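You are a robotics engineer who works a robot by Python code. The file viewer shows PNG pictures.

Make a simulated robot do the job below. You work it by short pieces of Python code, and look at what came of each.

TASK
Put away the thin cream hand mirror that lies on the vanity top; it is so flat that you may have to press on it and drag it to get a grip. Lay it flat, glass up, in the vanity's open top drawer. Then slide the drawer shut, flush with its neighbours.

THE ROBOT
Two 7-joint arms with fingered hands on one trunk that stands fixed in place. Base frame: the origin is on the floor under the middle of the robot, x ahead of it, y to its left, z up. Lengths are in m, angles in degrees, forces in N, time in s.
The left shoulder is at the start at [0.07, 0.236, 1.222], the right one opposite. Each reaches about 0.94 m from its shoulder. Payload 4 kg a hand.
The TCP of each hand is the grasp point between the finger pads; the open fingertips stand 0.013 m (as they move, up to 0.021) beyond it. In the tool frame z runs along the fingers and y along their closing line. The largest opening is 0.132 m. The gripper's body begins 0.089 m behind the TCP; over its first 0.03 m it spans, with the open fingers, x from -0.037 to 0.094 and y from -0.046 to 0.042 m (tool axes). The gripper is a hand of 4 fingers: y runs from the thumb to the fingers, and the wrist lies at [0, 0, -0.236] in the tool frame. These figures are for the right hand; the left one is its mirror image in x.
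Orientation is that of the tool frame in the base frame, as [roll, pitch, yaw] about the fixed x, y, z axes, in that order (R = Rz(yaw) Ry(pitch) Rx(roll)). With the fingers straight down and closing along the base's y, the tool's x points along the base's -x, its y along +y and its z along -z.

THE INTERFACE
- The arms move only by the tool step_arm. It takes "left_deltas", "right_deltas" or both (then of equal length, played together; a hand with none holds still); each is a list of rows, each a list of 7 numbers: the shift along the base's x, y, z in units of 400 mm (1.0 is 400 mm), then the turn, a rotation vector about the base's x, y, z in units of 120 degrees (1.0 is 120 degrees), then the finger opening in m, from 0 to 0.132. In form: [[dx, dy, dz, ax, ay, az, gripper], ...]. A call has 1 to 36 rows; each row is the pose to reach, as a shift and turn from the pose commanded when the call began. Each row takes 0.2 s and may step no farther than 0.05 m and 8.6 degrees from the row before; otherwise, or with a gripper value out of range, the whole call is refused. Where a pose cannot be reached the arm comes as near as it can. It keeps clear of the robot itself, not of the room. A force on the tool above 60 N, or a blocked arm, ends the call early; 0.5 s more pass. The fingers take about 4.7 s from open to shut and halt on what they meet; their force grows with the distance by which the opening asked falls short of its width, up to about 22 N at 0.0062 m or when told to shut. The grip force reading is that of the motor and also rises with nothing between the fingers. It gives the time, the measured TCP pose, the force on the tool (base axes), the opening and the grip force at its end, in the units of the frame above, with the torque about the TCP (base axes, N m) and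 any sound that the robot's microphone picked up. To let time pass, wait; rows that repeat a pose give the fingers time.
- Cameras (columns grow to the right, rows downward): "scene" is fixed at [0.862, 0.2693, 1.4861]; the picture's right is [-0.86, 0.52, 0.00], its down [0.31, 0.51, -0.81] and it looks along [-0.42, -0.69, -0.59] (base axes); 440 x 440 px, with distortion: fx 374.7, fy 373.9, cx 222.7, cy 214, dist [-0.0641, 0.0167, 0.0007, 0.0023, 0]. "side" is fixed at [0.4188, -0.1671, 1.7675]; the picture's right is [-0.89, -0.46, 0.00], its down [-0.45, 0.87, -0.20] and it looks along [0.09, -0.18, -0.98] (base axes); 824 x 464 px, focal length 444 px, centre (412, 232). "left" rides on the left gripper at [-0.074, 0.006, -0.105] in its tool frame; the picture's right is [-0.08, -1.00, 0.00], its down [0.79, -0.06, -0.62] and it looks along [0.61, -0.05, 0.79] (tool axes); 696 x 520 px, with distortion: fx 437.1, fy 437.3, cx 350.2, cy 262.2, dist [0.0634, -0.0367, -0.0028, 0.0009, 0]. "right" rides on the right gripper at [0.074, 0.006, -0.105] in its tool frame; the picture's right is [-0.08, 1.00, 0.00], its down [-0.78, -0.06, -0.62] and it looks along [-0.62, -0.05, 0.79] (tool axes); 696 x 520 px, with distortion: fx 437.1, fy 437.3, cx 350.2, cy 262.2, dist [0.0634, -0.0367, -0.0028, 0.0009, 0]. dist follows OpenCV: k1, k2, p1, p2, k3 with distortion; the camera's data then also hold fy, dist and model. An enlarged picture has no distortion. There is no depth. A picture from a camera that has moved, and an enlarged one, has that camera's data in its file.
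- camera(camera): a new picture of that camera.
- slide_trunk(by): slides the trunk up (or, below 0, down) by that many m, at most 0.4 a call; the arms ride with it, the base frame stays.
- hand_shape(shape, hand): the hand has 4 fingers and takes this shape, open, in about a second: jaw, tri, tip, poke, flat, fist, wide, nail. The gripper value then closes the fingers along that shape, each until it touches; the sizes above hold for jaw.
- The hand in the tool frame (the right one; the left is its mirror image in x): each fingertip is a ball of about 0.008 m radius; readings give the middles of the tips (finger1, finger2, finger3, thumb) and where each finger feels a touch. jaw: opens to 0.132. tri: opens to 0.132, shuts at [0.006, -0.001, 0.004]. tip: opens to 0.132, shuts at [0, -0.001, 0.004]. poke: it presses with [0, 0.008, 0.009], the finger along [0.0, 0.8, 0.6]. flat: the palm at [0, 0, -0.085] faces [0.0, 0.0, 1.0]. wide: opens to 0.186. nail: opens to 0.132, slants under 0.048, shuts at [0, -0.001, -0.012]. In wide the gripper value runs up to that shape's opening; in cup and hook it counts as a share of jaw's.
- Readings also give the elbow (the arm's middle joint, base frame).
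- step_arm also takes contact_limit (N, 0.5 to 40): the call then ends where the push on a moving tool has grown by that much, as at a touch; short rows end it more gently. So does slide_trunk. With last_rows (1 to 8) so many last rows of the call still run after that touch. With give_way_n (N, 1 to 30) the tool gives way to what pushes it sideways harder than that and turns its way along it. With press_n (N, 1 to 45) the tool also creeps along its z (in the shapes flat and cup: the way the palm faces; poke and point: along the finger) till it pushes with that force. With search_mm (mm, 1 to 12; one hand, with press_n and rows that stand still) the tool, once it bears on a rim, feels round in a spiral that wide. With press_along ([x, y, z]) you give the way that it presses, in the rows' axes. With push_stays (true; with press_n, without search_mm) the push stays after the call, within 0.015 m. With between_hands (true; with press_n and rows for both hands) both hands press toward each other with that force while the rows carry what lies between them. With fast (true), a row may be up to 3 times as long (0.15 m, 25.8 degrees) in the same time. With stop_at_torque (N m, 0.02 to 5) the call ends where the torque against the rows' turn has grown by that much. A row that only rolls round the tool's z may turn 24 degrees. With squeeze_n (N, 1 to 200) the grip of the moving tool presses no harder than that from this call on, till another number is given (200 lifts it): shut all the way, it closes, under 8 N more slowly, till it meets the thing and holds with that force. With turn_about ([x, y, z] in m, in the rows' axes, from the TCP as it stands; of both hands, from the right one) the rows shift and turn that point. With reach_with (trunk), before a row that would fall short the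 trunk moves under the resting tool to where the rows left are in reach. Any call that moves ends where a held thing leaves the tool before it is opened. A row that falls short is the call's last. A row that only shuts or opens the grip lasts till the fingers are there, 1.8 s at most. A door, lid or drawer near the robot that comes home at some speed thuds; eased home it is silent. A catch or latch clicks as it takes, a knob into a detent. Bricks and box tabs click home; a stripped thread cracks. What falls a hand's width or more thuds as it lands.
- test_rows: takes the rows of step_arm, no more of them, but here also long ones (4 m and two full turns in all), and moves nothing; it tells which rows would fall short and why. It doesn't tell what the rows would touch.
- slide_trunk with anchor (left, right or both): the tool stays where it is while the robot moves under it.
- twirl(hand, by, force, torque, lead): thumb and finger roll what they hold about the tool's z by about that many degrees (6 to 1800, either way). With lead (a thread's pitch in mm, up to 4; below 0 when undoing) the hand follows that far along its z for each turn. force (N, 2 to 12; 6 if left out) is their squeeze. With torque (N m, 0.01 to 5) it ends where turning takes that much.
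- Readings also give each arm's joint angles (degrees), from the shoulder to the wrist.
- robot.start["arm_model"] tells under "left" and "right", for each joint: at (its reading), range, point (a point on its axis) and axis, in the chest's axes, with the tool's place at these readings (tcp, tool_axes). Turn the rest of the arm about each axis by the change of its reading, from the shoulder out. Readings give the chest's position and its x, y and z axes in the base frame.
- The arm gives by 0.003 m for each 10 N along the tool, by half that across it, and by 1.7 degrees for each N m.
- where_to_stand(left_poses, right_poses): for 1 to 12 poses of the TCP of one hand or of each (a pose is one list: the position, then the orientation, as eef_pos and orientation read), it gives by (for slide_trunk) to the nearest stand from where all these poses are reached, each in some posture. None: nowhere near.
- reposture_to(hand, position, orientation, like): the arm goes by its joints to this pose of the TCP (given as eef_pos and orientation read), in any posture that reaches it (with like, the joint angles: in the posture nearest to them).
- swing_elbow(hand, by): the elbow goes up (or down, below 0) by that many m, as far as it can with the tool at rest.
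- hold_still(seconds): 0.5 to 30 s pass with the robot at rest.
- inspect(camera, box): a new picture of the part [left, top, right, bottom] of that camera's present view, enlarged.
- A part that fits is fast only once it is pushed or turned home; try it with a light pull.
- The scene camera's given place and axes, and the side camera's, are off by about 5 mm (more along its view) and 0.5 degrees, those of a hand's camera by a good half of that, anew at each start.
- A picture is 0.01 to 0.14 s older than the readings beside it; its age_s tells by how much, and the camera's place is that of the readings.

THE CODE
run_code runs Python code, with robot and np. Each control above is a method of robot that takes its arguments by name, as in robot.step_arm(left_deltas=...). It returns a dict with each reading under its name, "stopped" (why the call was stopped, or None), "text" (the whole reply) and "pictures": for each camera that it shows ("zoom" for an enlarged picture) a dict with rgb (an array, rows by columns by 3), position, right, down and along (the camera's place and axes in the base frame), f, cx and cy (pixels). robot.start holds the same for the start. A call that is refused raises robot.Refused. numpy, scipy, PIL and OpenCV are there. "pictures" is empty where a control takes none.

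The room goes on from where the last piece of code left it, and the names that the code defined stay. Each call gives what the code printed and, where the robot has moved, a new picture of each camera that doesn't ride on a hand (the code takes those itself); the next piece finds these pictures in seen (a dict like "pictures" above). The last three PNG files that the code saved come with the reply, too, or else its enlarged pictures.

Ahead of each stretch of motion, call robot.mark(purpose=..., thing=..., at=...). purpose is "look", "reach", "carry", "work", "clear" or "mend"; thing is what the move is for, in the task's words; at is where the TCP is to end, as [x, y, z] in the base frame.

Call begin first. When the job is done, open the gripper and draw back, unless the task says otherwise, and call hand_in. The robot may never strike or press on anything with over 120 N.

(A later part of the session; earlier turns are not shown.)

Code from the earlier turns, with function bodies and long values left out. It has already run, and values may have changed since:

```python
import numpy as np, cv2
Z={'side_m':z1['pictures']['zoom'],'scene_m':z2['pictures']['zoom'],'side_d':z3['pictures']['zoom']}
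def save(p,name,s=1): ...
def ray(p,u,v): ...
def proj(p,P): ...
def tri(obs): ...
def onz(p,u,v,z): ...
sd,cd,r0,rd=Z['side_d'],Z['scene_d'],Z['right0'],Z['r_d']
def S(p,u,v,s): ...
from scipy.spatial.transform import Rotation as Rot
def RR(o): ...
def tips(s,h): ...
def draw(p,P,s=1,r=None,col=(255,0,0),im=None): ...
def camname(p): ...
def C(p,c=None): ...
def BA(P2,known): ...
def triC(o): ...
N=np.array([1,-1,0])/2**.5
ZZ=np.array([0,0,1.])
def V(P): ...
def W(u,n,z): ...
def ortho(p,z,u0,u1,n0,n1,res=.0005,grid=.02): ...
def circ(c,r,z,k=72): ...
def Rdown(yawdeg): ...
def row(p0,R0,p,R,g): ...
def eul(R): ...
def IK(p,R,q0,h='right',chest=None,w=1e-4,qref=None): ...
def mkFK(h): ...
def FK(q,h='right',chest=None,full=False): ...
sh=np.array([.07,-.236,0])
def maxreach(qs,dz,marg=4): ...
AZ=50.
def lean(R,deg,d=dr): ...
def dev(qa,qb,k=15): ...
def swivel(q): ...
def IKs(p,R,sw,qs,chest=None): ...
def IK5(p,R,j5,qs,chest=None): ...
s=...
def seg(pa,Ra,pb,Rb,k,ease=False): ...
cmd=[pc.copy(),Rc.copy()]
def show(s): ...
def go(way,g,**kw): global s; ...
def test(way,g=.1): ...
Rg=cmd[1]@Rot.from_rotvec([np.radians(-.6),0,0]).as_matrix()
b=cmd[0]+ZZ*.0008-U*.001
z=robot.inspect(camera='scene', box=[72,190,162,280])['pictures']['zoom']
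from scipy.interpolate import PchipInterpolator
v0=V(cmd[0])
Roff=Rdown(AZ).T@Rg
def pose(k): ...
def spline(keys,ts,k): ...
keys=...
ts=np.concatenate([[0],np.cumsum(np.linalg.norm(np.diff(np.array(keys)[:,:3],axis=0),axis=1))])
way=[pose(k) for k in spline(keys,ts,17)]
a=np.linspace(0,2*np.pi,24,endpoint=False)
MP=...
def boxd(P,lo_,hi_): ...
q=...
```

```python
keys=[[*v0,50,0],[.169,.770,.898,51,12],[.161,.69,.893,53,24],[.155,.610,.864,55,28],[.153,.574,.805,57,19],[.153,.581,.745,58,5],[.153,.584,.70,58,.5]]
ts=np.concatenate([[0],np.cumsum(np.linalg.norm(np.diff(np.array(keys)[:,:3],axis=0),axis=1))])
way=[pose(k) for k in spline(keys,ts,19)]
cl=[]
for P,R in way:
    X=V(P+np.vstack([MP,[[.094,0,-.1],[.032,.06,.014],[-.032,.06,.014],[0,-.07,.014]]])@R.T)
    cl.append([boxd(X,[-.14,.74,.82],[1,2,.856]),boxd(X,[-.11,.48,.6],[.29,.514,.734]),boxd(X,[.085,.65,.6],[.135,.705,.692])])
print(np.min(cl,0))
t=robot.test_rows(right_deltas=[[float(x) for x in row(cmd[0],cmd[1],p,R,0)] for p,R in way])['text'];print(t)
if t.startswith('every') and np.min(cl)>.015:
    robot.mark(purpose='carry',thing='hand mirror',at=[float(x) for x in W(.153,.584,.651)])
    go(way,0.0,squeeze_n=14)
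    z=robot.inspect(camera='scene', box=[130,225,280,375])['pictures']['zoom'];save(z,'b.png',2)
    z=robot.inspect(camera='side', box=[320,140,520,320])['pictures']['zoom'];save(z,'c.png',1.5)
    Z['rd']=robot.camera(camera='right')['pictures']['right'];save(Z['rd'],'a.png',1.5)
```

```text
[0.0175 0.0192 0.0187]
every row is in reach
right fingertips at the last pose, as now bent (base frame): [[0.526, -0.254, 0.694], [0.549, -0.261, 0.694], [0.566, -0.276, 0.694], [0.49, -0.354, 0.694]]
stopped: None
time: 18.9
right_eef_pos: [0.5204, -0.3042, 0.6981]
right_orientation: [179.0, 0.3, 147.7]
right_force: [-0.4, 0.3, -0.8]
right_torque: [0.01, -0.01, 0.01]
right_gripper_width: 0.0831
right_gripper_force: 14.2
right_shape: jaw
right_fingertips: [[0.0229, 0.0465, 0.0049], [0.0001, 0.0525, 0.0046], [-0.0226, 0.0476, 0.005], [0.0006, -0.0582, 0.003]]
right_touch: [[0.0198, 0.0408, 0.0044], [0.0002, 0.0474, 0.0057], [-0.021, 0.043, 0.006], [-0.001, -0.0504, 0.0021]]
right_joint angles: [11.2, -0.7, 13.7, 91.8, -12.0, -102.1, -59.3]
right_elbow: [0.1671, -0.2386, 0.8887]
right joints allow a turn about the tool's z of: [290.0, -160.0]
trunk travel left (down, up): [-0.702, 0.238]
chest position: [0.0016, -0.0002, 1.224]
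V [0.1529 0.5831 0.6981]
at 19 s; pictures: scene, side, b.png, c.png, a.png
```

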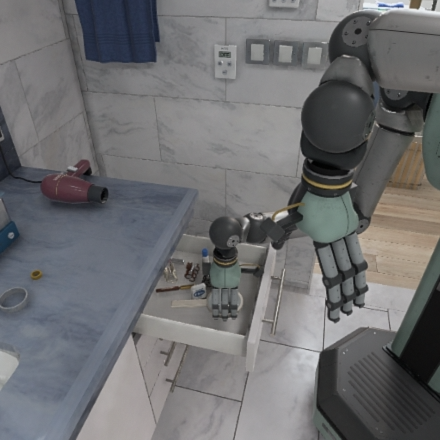

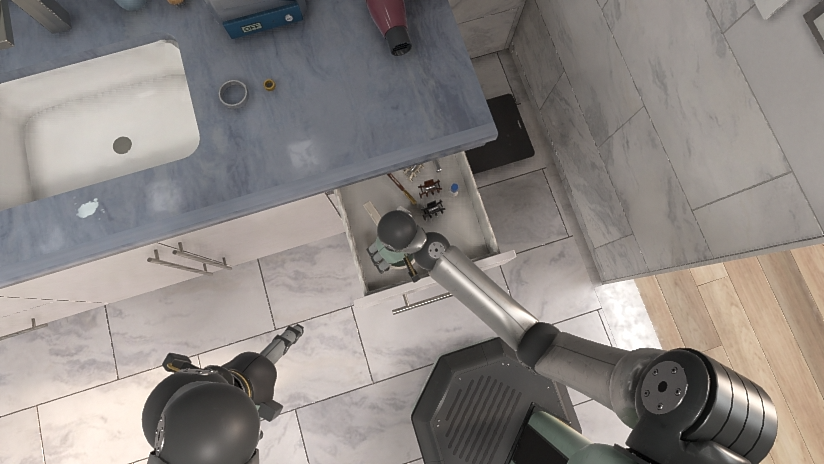

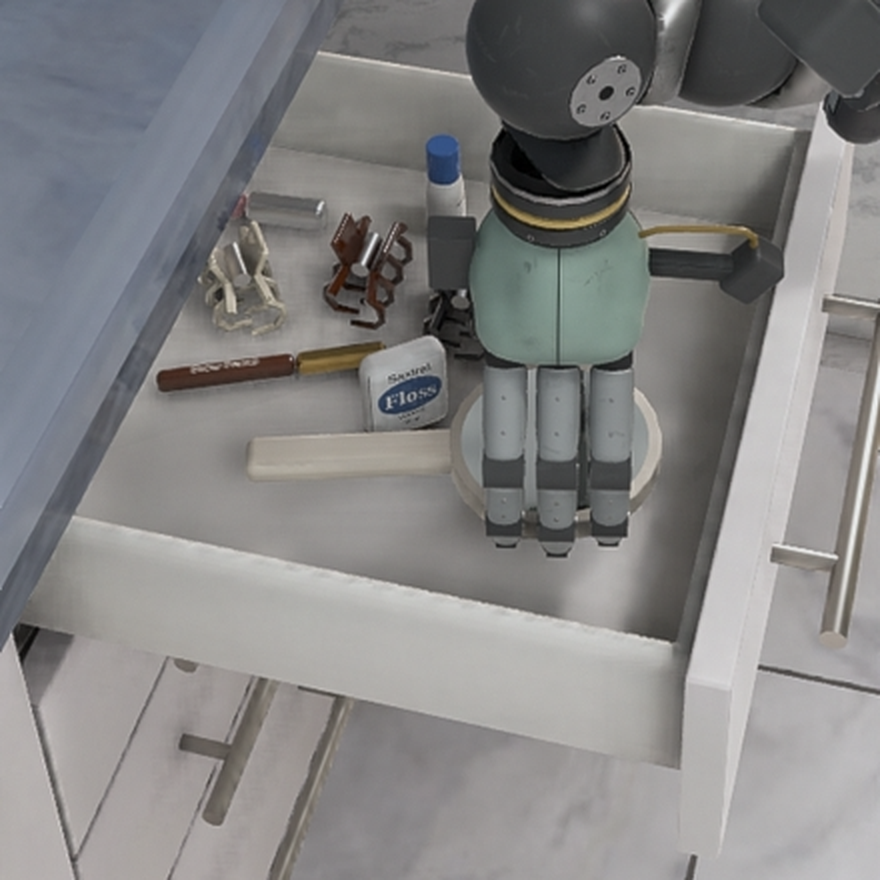

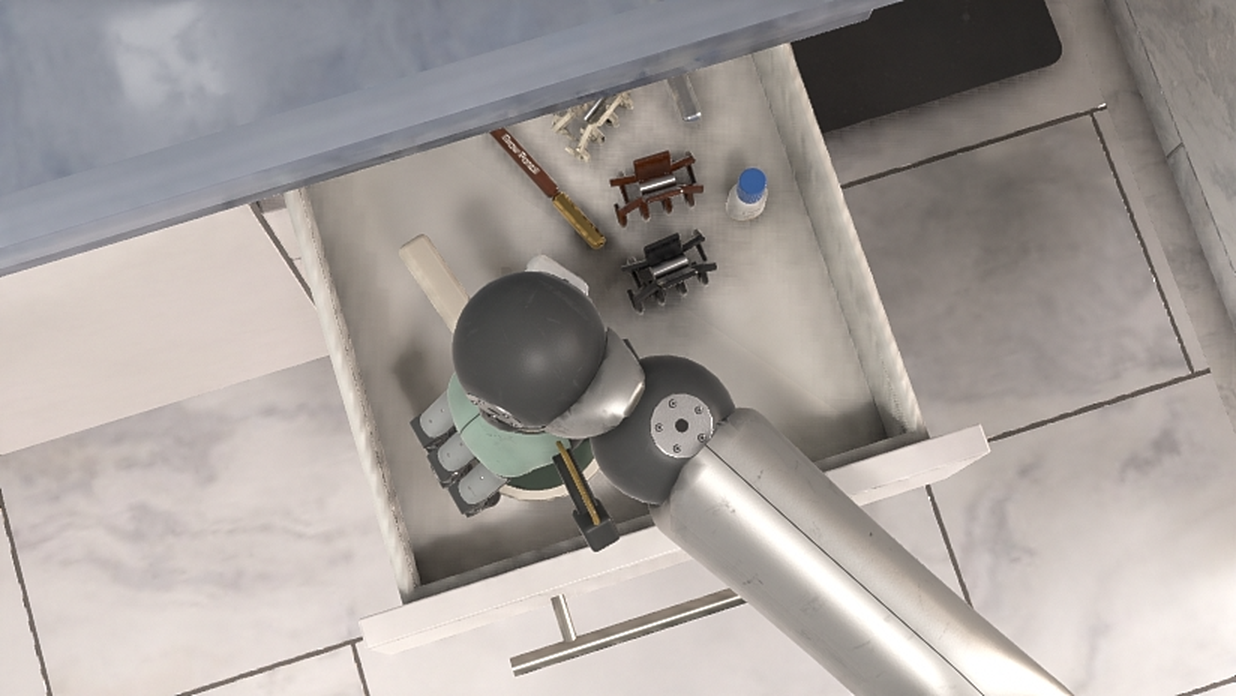

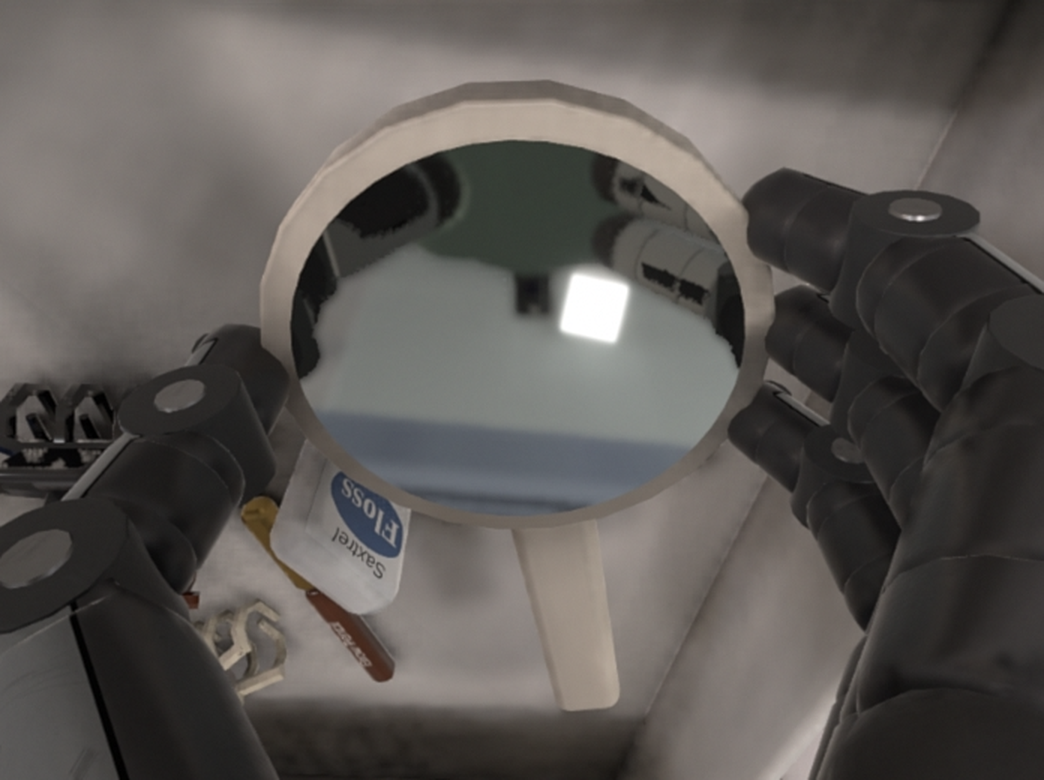

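```python
Rp=Rdown(58)@Rot.from_rotvec([np.radians(-.4),0,0]).as_matrix()
way=[(W(.153,.586,z),Rp) for z in(.69,.68,.67,.662,.657,.654,.652,.6505,.649,.648,.647,.646,.645,.644)]
go(way,0.0,squeeze_n=14,contact_limit=2.0)
print(tips(s,'right'))
z=robot.inspect(camera='scene', box=[160,245,280,365])['pictures']['zoom'];save(z,'b.png',2)
Z['rd2']=robot.camera(camera='right')['pictures']['right'];save(Z['rd2'],'a.png',1.5)
```

```text
stopped: stopped in row 11 (right hand): the force on the tool changed by as much as was asked; the commanded pose now lies on the row's line, as far along as the tool got
time: 22.4
right_eef_pos: [0.5212, -0.3045, 0.6488]
right_orientation: [179.5, 0.2, 147.6]
right_force: [-0.6, -0.1, -0.1]
right_torque: [0.03, 0.0, -0.01]
right_gripper_width: 0.0831
right_gripper_force: 13.9
right_shape: jaw
right_fingertips: [[0.0229, 0.0465, 0.0049], [0.0001, 0.0525, 0.0046], [-0.0226, 0.0476, 0.005], [0.0006, -0.0582, 0.003]]
right_touch: [[0.0196, 0.0412, 0.0055], [0.0005, 0.0473, 0.0057], [-0.0209, 0.0429, 0.0052], [-0.0005, -0.0513, 0.0016]]
right_joint angles: [10.7, 0.9, 12.1, 84.0, -11.9, -94.5, -57.9]
right_elbow: [0.1673, -0.2486, 0.888]
right joints allow a turn about the tool's z of: [310.0, -170.0]
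trunk travel left (down, up): [-0.701, 0.239]
chest position: [0.0015, -0.0002, 1.224]
stopped in row 11 (right hand): the force on the tool changed by as much as was asked; the commanded pose now lies on the row's line, as far along as the tool got
V [0.1532 0.5839 0.6488]
[[ 0.5268 -0.2529  0.6442]
 [ 0.5493 -0.2601  0.6447]
 [ 0.5658 -0.2764  0.6443]
 [ 0.4895 -0.3533  0.6453]]
at 22 s; pictures: scene, side, b.png, a.png
```

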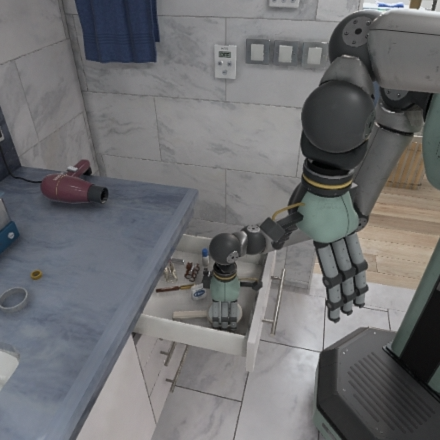

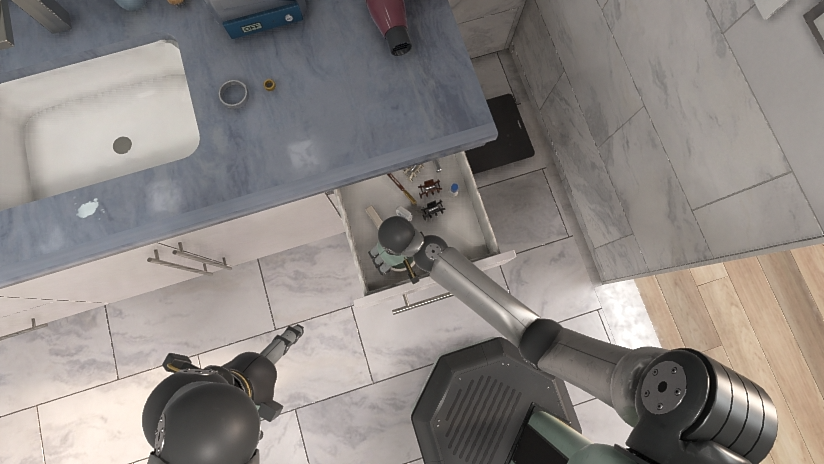

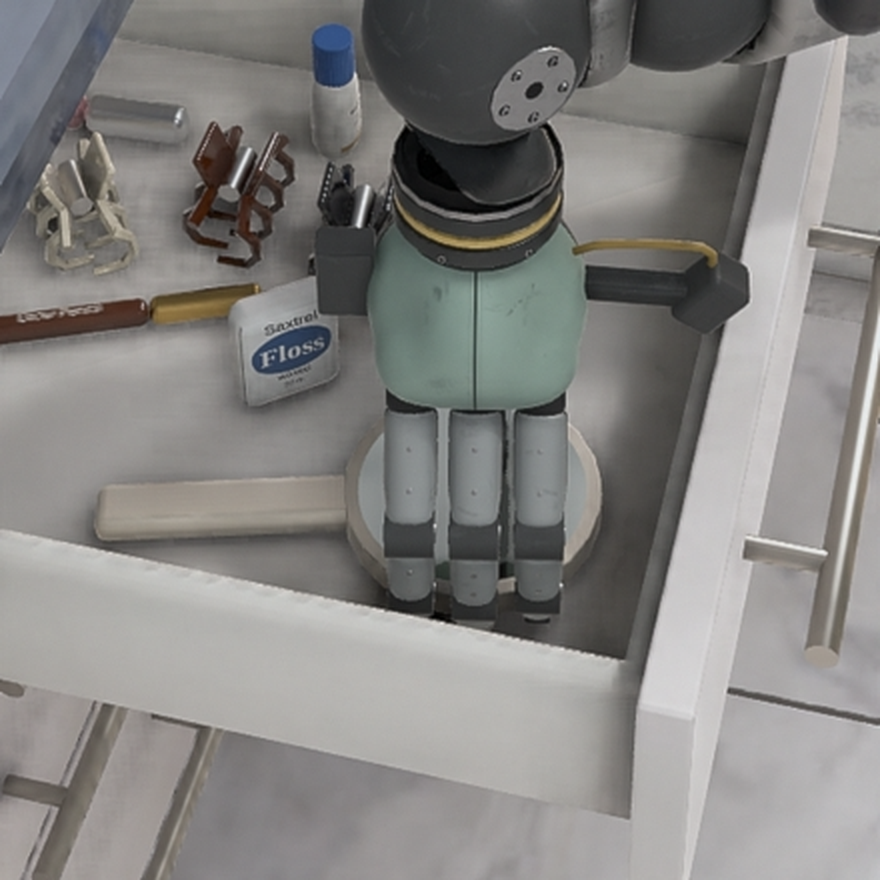

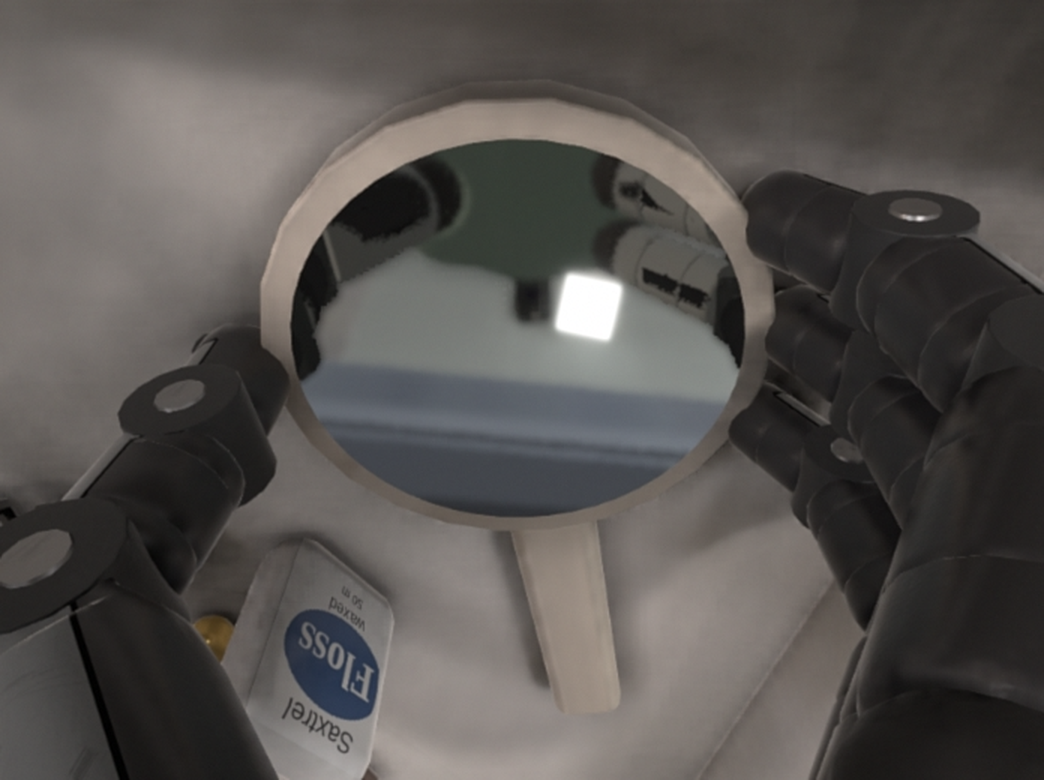

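```python
Z['side_doorh']=robot.inspect(camera='side', box=[120,190,340,300])['pictures']['zoom']
Z['scene_low']=robot.inspect(camera='scene', box=[90,300,220,430])['pictures']['zoom']
save(Z['side_doorh'],'a.png',1.5);save(Z['scene_low'],'b.png',2)
save(np.asarray(r0['rgb'])[240:440,400:600],'c.png',4)
def Rpush(ln): return lean(Rdown(-45),ln,N)
for u in (.092,.06):
  for ln in (55,65,75):
    way=[(W(.153,.584,.76),Rp),(W(.12,.47,.78),lean(Rdown(5),ln/2,N)),(W(u,.405,.69),Rpush(ln)),(W(u,.43,.675),Rpush(ln)),(W(u,.6,.675),Rpush(ln)),(W(u,.73,.675),Rpush(ln))]
    print(u,ln,end=' ');test(way,0)
```

```text
0.092 55 every row is in reach
right fingertips at the last pose, as now bent (base frame): [[0.62, -0.458, 0.709], [0.607, -0.477, 0.714], [0.589, -0.491, 0.71], [0.56, -0.431, 0.625]]
0.092 65 right hand would fall short: row 3, 4 (row 3: joint 6 at its end (1 is at the shoulder); short by 0.026 m and 14.0 degrees; another posture of the arm reaches the last pose; with reach_with the robot looks for a place from which the rows are in reach)
right fingertips at the last pose, as now bent (base frame): [[0.616, -0.453, 0.714], [0.601, -0.471, 0.719], [0.584, -0.487, 0.715], [0.567, -0.437, 0.62]]
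0.092 75 right hand would fall short: row 3, 4, 5 (row 3: joint 6 at its end (1 is at the shoulder); short by 0.049 m and 27.0 degrees; another posture of the arm reaches the last pose; with reach_with the robot looks for a place from which the rows are in reach)
right fingertips at the last pose, as now bent (base frame): [[0.611, -0.448, 0.717], [0.596, -0.466, 0.723], [0.579, -0.481, 0.719], [0.574, -0.444, 0.617]]
0.06 55 every row is in reach
right fingertips at the last pose, as now bent (base frame): [[0.598, -0.481, 0.709], [0.584, -0.499, 0.714], [0.566, -0.514, 0.71], [0.538, -0.454, 0.625]]
0.06 65 right hand would fall short: row 3, 4 (row 3: joint 6 at its end (1 is at the shoulder); short by 0.03 m and 15.0 degrees; another posture of the arm reaches the last pose; with reach_with the robot looks for a place from which the rows are in reach)
right fingertips at the last pose, as now bent (base frame): [[0.593, -0.476, 0.714], [0.579, -0.494, 0.719], [0.561, -0.509, 0.715], [0.544, -0.46, 0.62]]
0.06 75 right hand would fall short: row 3, 4, 5 (row 3: joint 6 at its end (1 is at the shoulder); short by 0.055 m and 28.0 degrees; another posture of the arm reaches the last pose; with reach_with the robot looks for a place from which the rows are in reach)
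right fingertips at the last pose, as now bent (base frame): [[0.588, -0.471, 0.717], [0.573, -0.488, 0.723], [0.556, -0.504, 0.719], [0.551, -0.467, 0.617]]
at 22 s; pictures: scene, side, a.png, b.png, c.png
```

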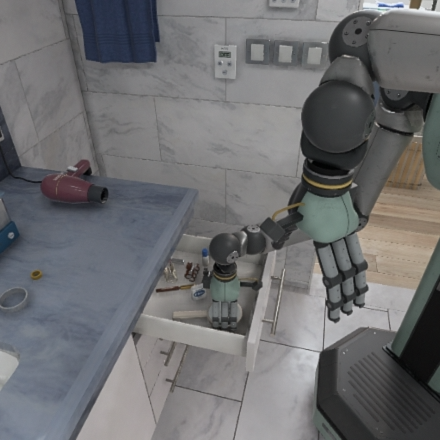

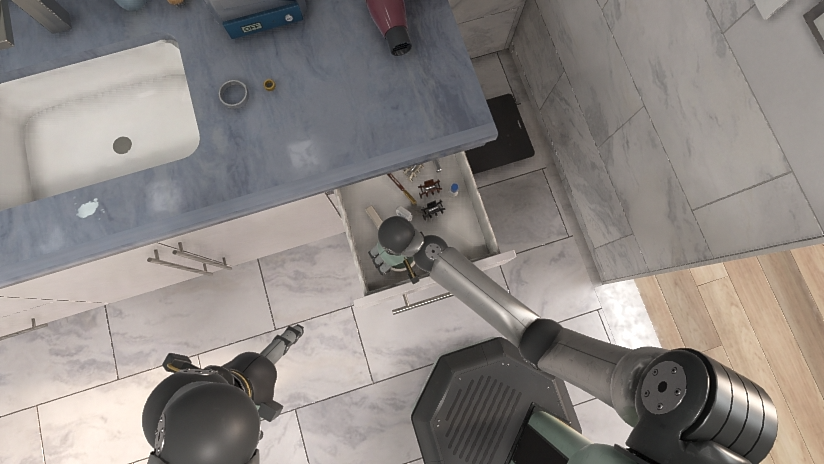

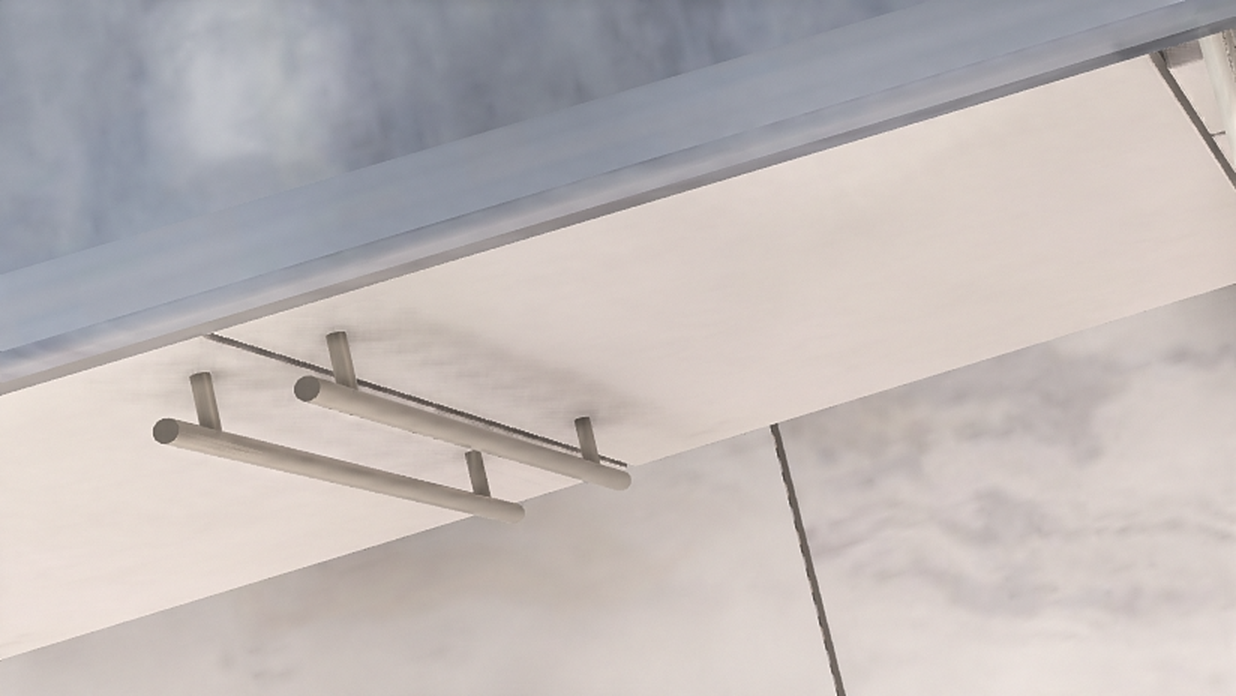

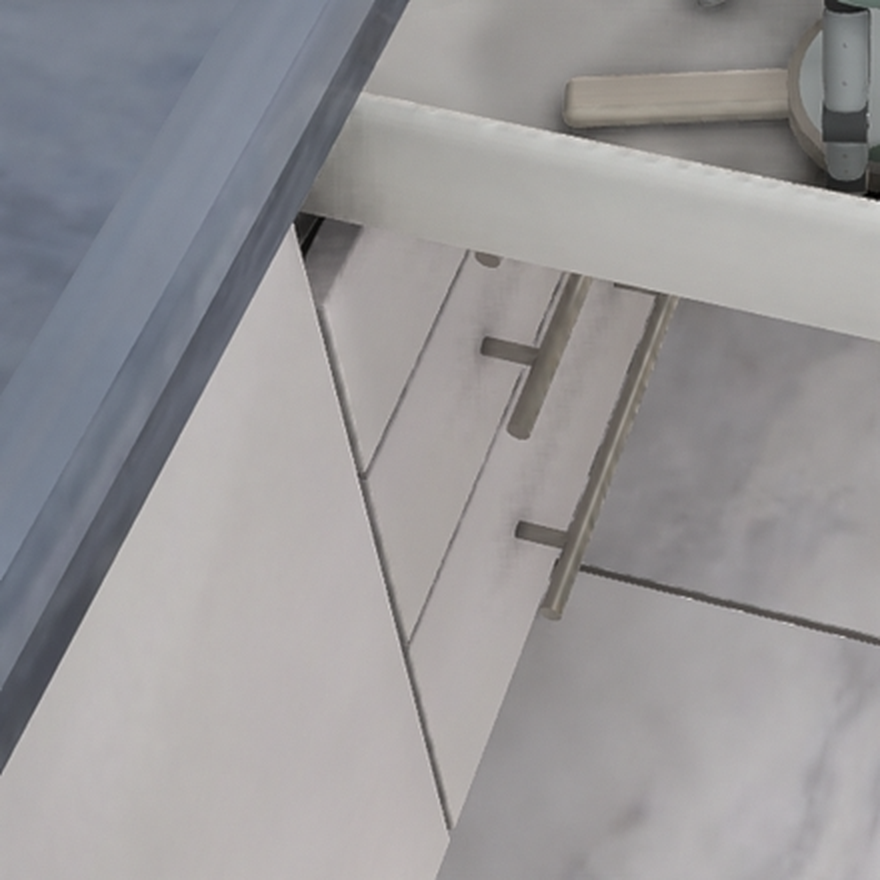

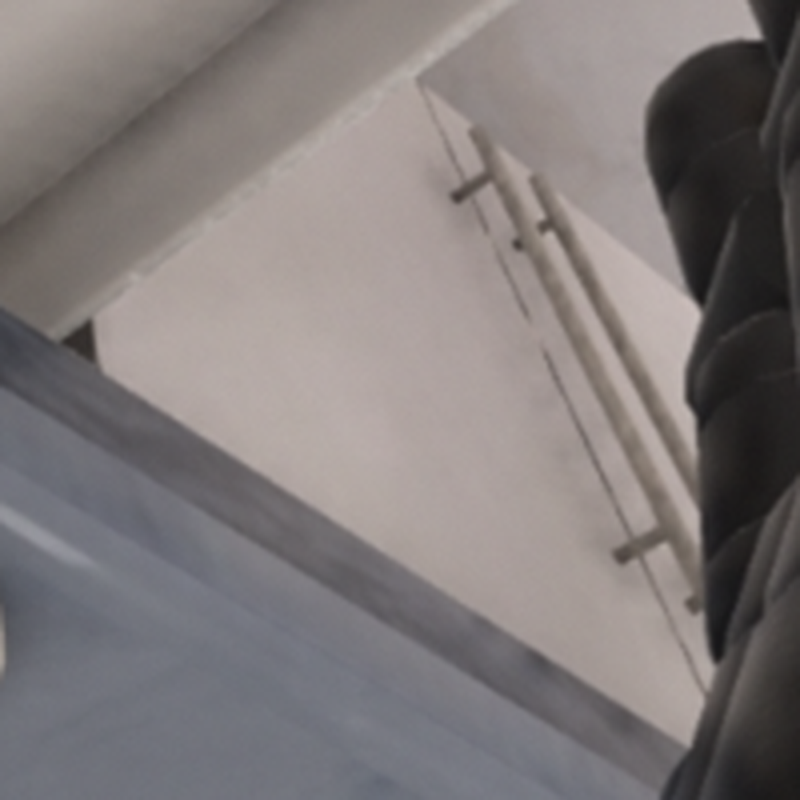

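```python
dh=Z['side_doorh']
def R4(u,v): return (r0,400+(u+.5)/4-.5,240+(v+.5)/4-.5)
print('door post base',[ (V(triC(o)[0]),triC(o)[1]) for o in([S(dh,336,336,1.5),R4(618,556)],[S(dh,583,421,1.5),R4(456,197)],[S(dh,200,377,1.5),R4(692,604)])])
robot.mark(purpose='clear',thing='hand mirror',at=[float(x) for x in W(.153,.584,.72)])
cmd[0]=W(.153,.585,.649);cmd[1]=Rp.copy()
go([(cmd[0].copy(),Rp)],.114)
Z['rd3']=robot.camera(camera='right')['pictures']['right'];save(Z['rd3'],'a.png',1.5)
def pose2(k): return W(*k[:3]),lean(Rdown(k[3]),k[4],N)
v0=V(cmd[0])
keys=[[*v0,58,0],[.153,.585,.69,58,0],[.150,.578,.745,47,4],[.137,.535,.785,25,15],[.118,.465,.788,0,27],[.102,.405,.752,-23,37],[.094,.388,.695,-40,43],[.092,.405,.660,-45,45]]
ts=np.concatenate([[0],np.cumsum(np.linalg.norm(np.diff(np.array(keys)[:,:3],axis=0),axis=1))])
ks=spline(keys,ts,24);way=[pose2(k) for k in ks]
gs=[];g=.114
for k in ks:
    if k[2]>.675 or g<.114: g=max(0,g-.0058)
    gs.append(g)
def handpts(g):
    y=g/2+.008;P=[]
    for x in(-.023,0,.023):
        P+=[[x,y,.005],[x,y*.75+.02,-.013],[x,y*.4+.034,-.042],[x,.036,-.089]]
    P+=[[0,-y-.002,.004],[0,-y*.75-.022,-.015],[0,-y*.4-.036,-.045],[.085,0,-.105]]
    return np.array(P)
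prev=cmd
for i,(P,R) in enumerate(way):
    X=V(P+handpts(gs[max(0,i-3)])@R.T)
    print(V(P),round(gs[i],3),np.round([boxd(X,*bx)-.011 for bx in(([-.11,.48,.6],[.29,.514,.734]),([-.03,.44,.666],[.212,.48,.68]),([.085,.65,.6],[.135,.705,.692]),([.254,.5,.6],[.27,.8,.71]))],3),round(np.degrees(Rot.from_matrix(R@prev[1].T).magnitude()),1));prev=(P,R)
test(way,0)
```

```text
door post base [(array([0.7059, 0.7965, 0.5864]), [0.8, 0.8]), (array([0.7042, 0.7955, 0.3021]), [0.9, 0.9]), (array([0.7717, 0.7955, 0.5863]), [1.5, 1.5])]
stopped: None
time: 23.9
right_eef_pos: [0.5218, -0.3037, 0.6485]
right_orientation: [179.5, 0.1, 147.6]
right_force: [0.2, 0.4, 0.7]
right_mean force: [-0.08, 0.08, -0.33]
right_torque: [-0.02, 0.0, -0.03]
right_gripper_width: 0.113
right_gripper_force: 0.0
right_shape: jaw
right_fingertips: [[0.0226, 0.0653, 0.0047], [0.0001, 0.0647, 0.005], [-0.023, 0.0635, 0.0054], [-0.0006, -0.0665, 0.0031]]
right_joint angles: [10.9, 1.0, 12.0, 83.9, -11.9, -94.6, -57.8]
right_elbow: [0.164, -0.2454, 0.8844]
right joints allow a turn about the tool's z of: [310.0, -170.0]
trunk travel left (down, up): [-0.701, 0.239]
chest position: [0.0015, -0.0002, 1.224]
V [0.1542 0.5837 0.6485]
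[0.153 0.585 0.656] 0.114 [0.016 0.056 0.038 0.018] 0.4
[0.153  0.585  0.6651] 0.114 [0.022 0.056 0.038 0.018] 0.0
[0.153  0.585  0.6764] 0.108 [0.022 0.057 0.038 0.018] 0.0
[0.153  0.585  0.6898] 0.102 [0.022 0.057 0.039 0.018] 0.0
[0.1527 0.5844 0.7055] 0.097 [0.023 0.061 0.042 0.02 ] 1.3
[0.1518 0.5824 0.7233] 0.091 [0.025 0.069 0.054 0.027] 3.8
[0.1504 0.579  0.741 ] 0.085 [0.028 0.08  0.07  0.04 ] 5.3
[0.1479 0.5717 0.7579] 0.079 [0.031 0.09  0.09  0.053] 6.5
[0.1431 0.5559 0.7749] 0.073 [0.034 0.098 0.107 0.068] 9.1
[0.1375 0.5366 0.7848] 0.068 [0.032 0.094 0.119 0.081] 9.6
[0.1318 0.5165 0.7864] 0.062 [0.03  0.086 0.13  0.089] 8.8
[0.1256 0.4935 0.7875] 0.056 [0.03  0.083 0.146 0.098] 8.8
[0.1196 0.4709 0.788 ] 0.05 [0.04  0.08  0.165 0.108] 8.5
[0.1141 0.4498 0.7852] 0.044 [0.045 0.077 0.183 0.119] 8.2
[0.1088 0.4288 0.7747] 0.039 [0.046 0.071 0.198 0.127] 7.8
[0.1043 0.4119 0.7607] 0.033 [0.045 0.067 0.21  0.135] 7.2
[0.1008 0.402  0.7467] 0.027 [0.045 0.064 0.217 0.141] 6.6
[0.0979 0.3947 0.7296] 0.021 [0.048 0.054 0.223 0.145] 6.3
[0.0956 0.3899 0.712 ] 0.015 [0.055 0.041 0.228 0.15 ] 5.3
[0.0941 0.388  0.6967] 0.01 [0.06  0.032 0.231 0.154] 3.7
[0.0932 0.3899 0.6844] 0.004 [0.061 0.024 0.232 0.155] 2.4
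[0.0926 0.3947 0.6743] 0 [0.059 0.019 0.23  0.154] 1.7
[0.0922 0.4002 0.6661] 0 [0.056 0.016 0.226 0.153] 1.1
[0.092 0.405 0.66 ] 0 [0.053 0.014 0.223 0.152] 0.6
every row is in reach
right fingertips at the last pose, as now bent (base frame): [[0.403, -0.241, 0.701], [0.387, -0.257, 0.701], [0.37, -0.273, 0.7], [0.32, -0.19, 0.609]]
at 24 s; pictures: scene, side, a.png
```

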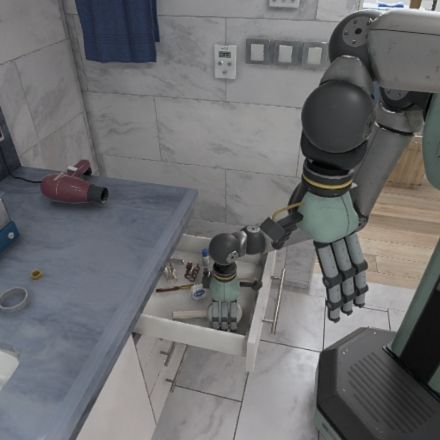

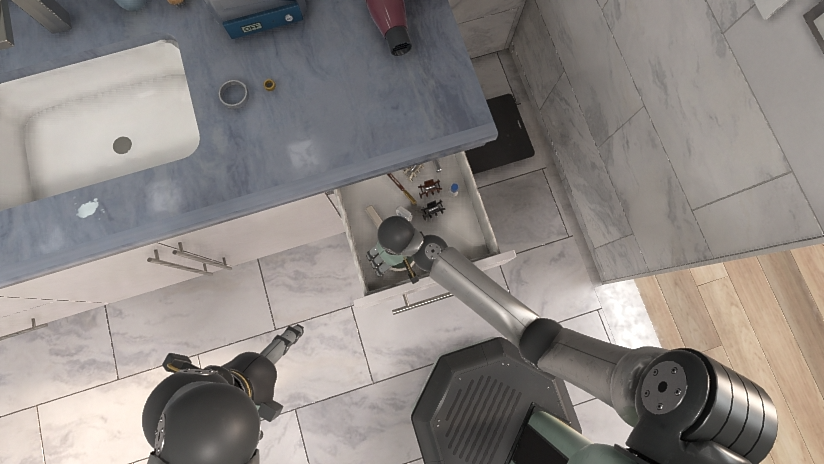

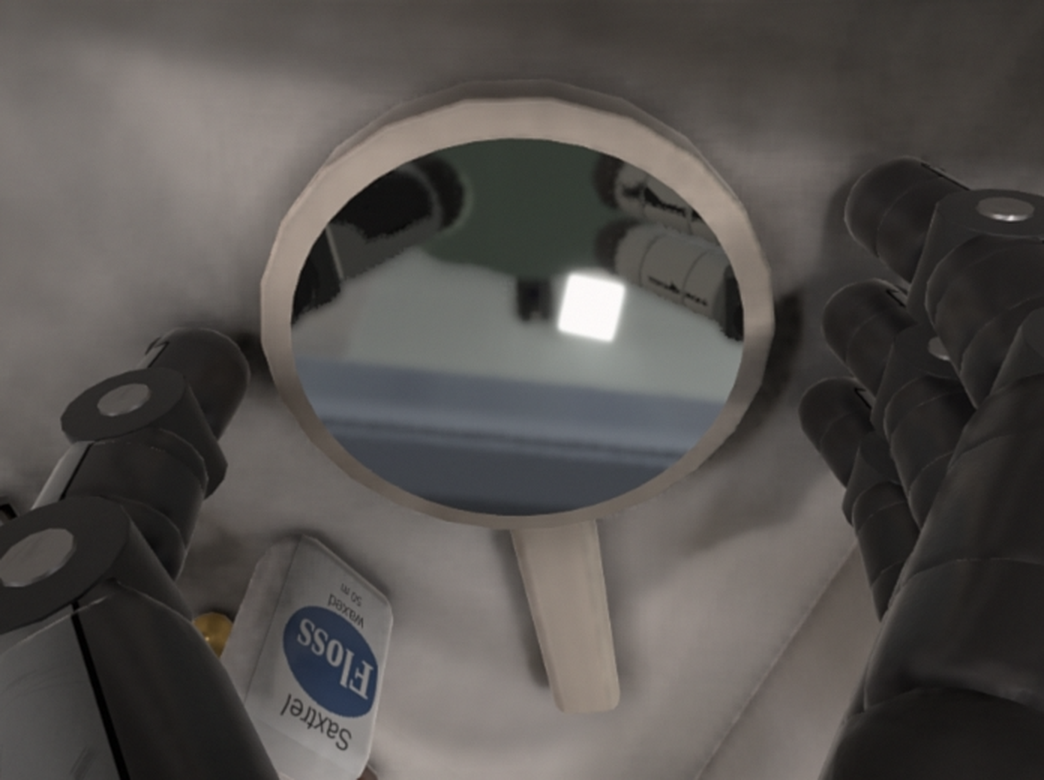

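```python
ks=spline(keys,ts,28);way=[pose2(k) for k in ks]
gs=[];g=.114
for k in ks:
    if k[2]>.68: g=0.
    gs.append(g)
print(max(np.degrees(Rot.from_matrix(way[i][1]@way[i-1][1].T).magnitude()) for i in range(1,28)))
robot.mark(purpose='reach',thing="top drawer's handle",at=[float(x) for x in W(.092,.42,.66)])
go(way,gs,squeeze_n=14)
Z['rh']=robot.camera(camera='right')['pictures']['right']
bar=np.array([W(u,.446,.674) for u in np.linspace(-.027,.211,25)])
im=draw(C(Z['rh']),bar,1.5);save(draw(C(Z['rh']),tips(s,'right'),1.5,.008,(0,255,0),im),'a.png')
Z['scene_d2']=robot.inspect(camera='scene', box=[135,205,325,395])['pictures']['zoom'];save(Z['scene_d2'],'b.png',2)
Z['side_d2']=robot.inspect(camera='side', box=[320,120,540,340])['pictures']['zoom'];save(Z['side_d2'],'c.png',1.5)
```

```text
8.312367582311355
stopped: None
time: 30.4
right_eef_pos: [0.352, -0.2214, 0.6603]
right_orientation: [135.2, 0.1, 44.9]
right_force: [0.4, 0.7, -0.2]
right_torque: [0.02, -0.03, 0.0]
right_gripper_width: 0.0
right_gripper_force: 2.7
right_shape: jaw
right_fingertips: [[0.0224, 0.002, 0.0041], [0.0004, 0.0065, 0.0058], [-0.0232, 0.0015, 0.004], [-0.0002, -0.0087, 0.0029]]
right_joint angles: [28.0, 38.7, -91.0, 111.4, -26.4, -104.4, 155.7]
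right_elbow: [0.2058, -0.4283, 0.9628]
right joints allow a turn about the tool's z of: [60.0, -350.0]
trunk travel left (down, up): [-0.701, 0.239]
chest position: [0.0013, -0.0002, 1.224]
V [0.0923 0.4055 0.6603]
at 30 s; pictures: scene, side, a.png, b.png, c.png
```

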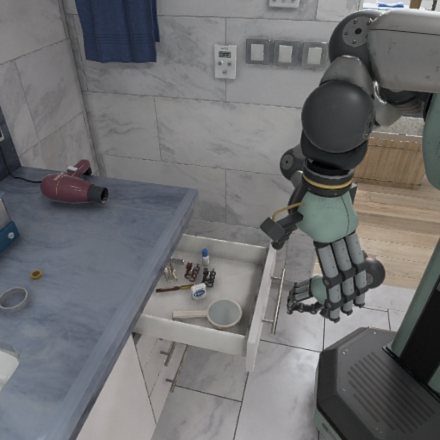

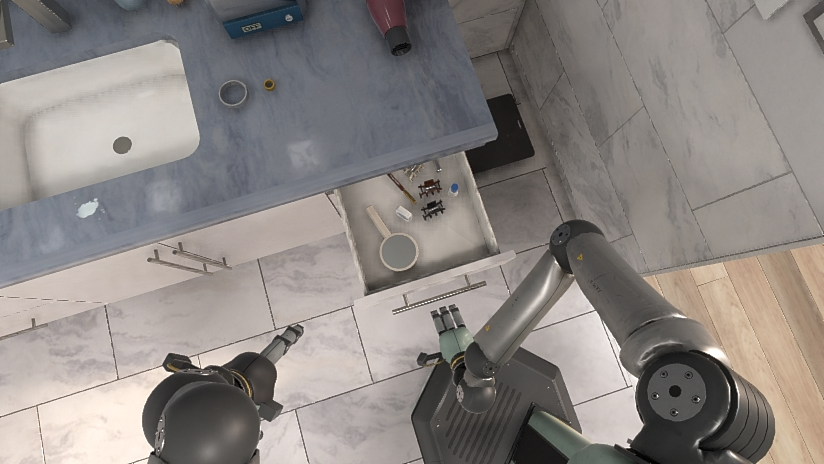

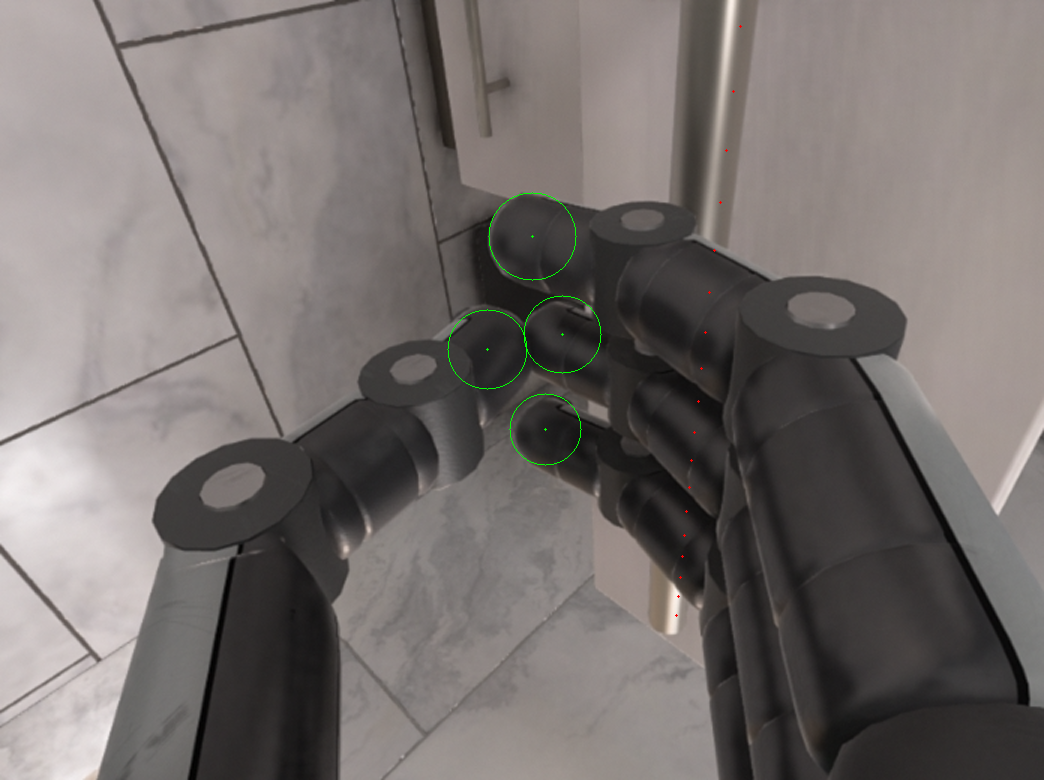

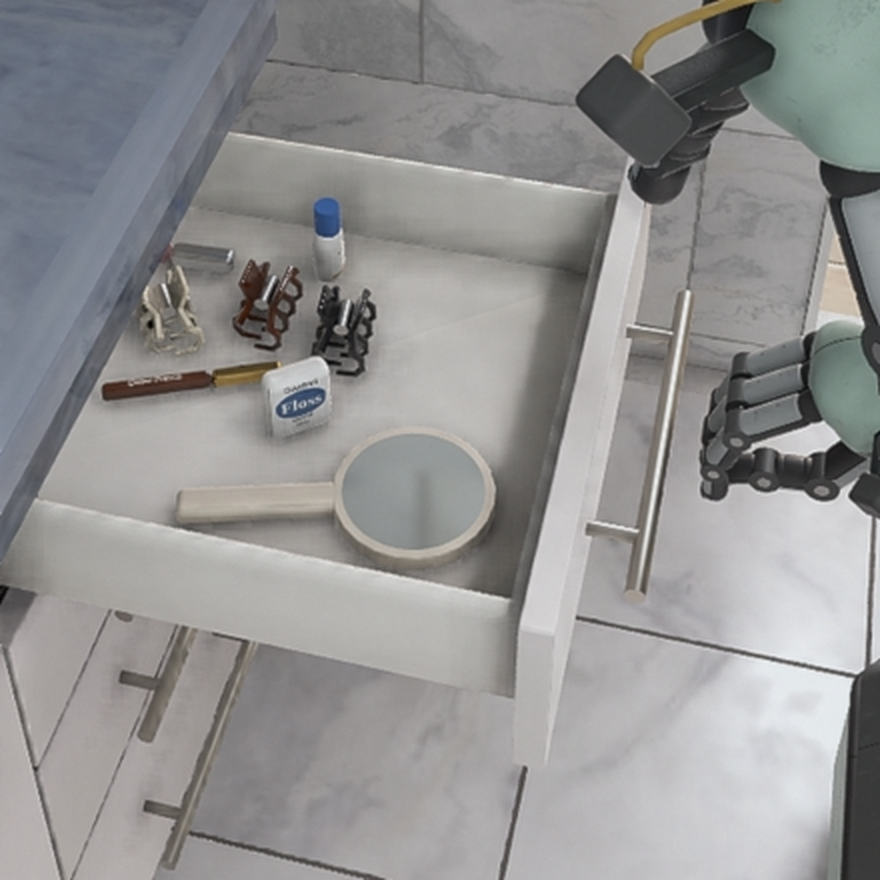

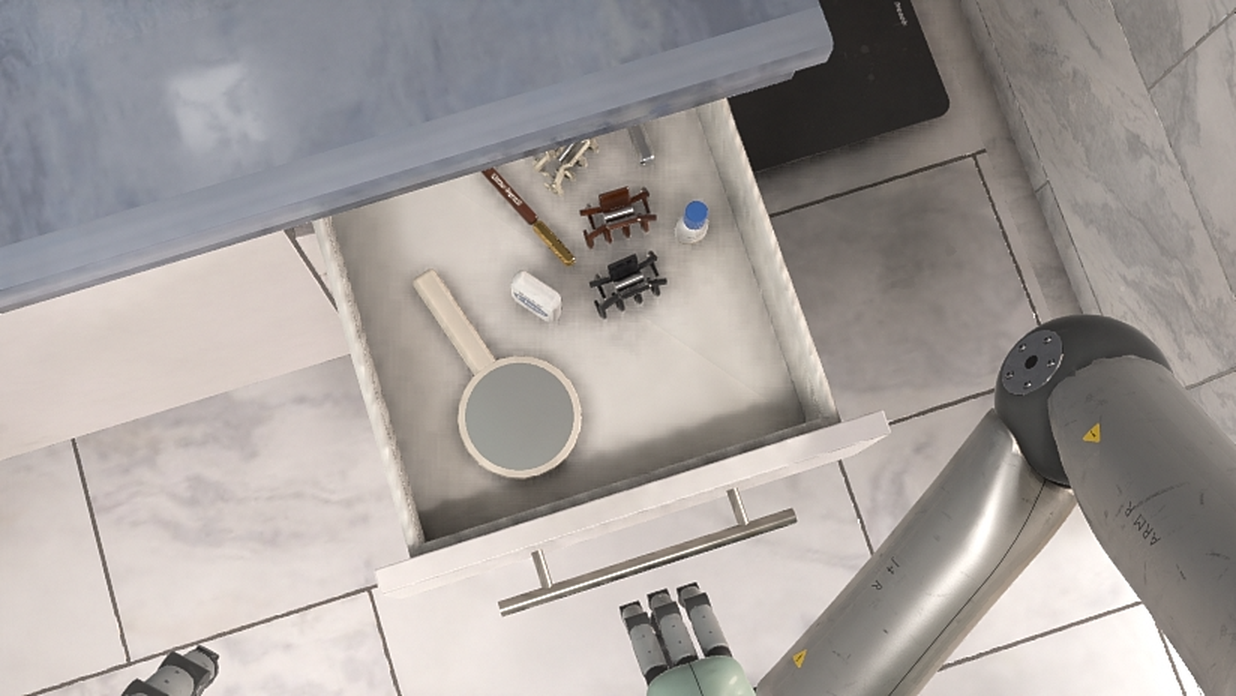

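```python
stp=np.array([5,6,6,6,7,9,11,13]+[15]*14+[13,11,8,6,4])*.001
ns=.405+np.cumsum(stp);print(ns[-1],len(ns))
way=[(W(.092,n_,max(.657,.660-.001*(i+1))),Rpush(45)) for i,n_ in enumerate(ns)]
t=robot.test_rows(right_deltas=[[float(x) for x in row(cmd[0],cmd[1],p,R,0)] for p,R in way+[(W(.092,.75,.657),Rpush(45))]])['text'];print(t)
if t.startswith('every'):
    robot.mark(purpose='work',thing='top drawer',at=[float(x) for x in W(.092,.74,.657)])
    go(way,0.)
    save(robot.camera(camera='right')['pictures']['right'],'a.png',1.5)
    save(robot.inspect(camera='scene', box=[100,215,270,385])['pictures']['zoom'],'b.png',2)
    save(robot.inspect(camera='side', box=[300,120,520,260])['pictures']['zoom'],'c.png',1.5)
```

```text
0.7200000000000002 27
every row is in reach
right fingertips at the last pose, as now bent (base frame): [[0.615, -0.453, 0.655], [0.602, -0.472, 0.656], [0.583, -0.485, 0.654], [0.593, -0.463, 0.647]]
stopped: None
time: 36.1
right_eef_pos: [0.5732, -0.4429, 0.656]
right_orientation: [135.0, 0.0, 45.0]
right_force: [-3.8, 1.6, 0.7]
right_torque: [-0.02, -0.05, -0.03]
right_gripper_width: 0.0
right_gripper_force: 3.1
right_shape: jaw
right_fingertips: [[0.0224, 0.002, 0.0041], [0.0003, 0.0039, 0.0049], [-0.0232, 0.0015, 0.004], [-0.0009, -0.0095, 0.0034]]
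right_touch: [-, [0.0, 0.0121, 0.0025], -, -]
right_joint angles: [47.2, 52.0, -90.3, 84.7, -21.9, -61.5, 139.1]
right_elbow: [0.2452, -0.4917, 1.06]
right joints allow a turn about the tool's z of: [180.0, -360.0]
trunk travel left (down, up): [-0.701, 0.239]
chest position: [0.0014, -0.0005, 1.2239]
V [0.0921 0.7185 0.656 ]
at 36 s; pictures: scene, side, a.png, b.png, c.png
```

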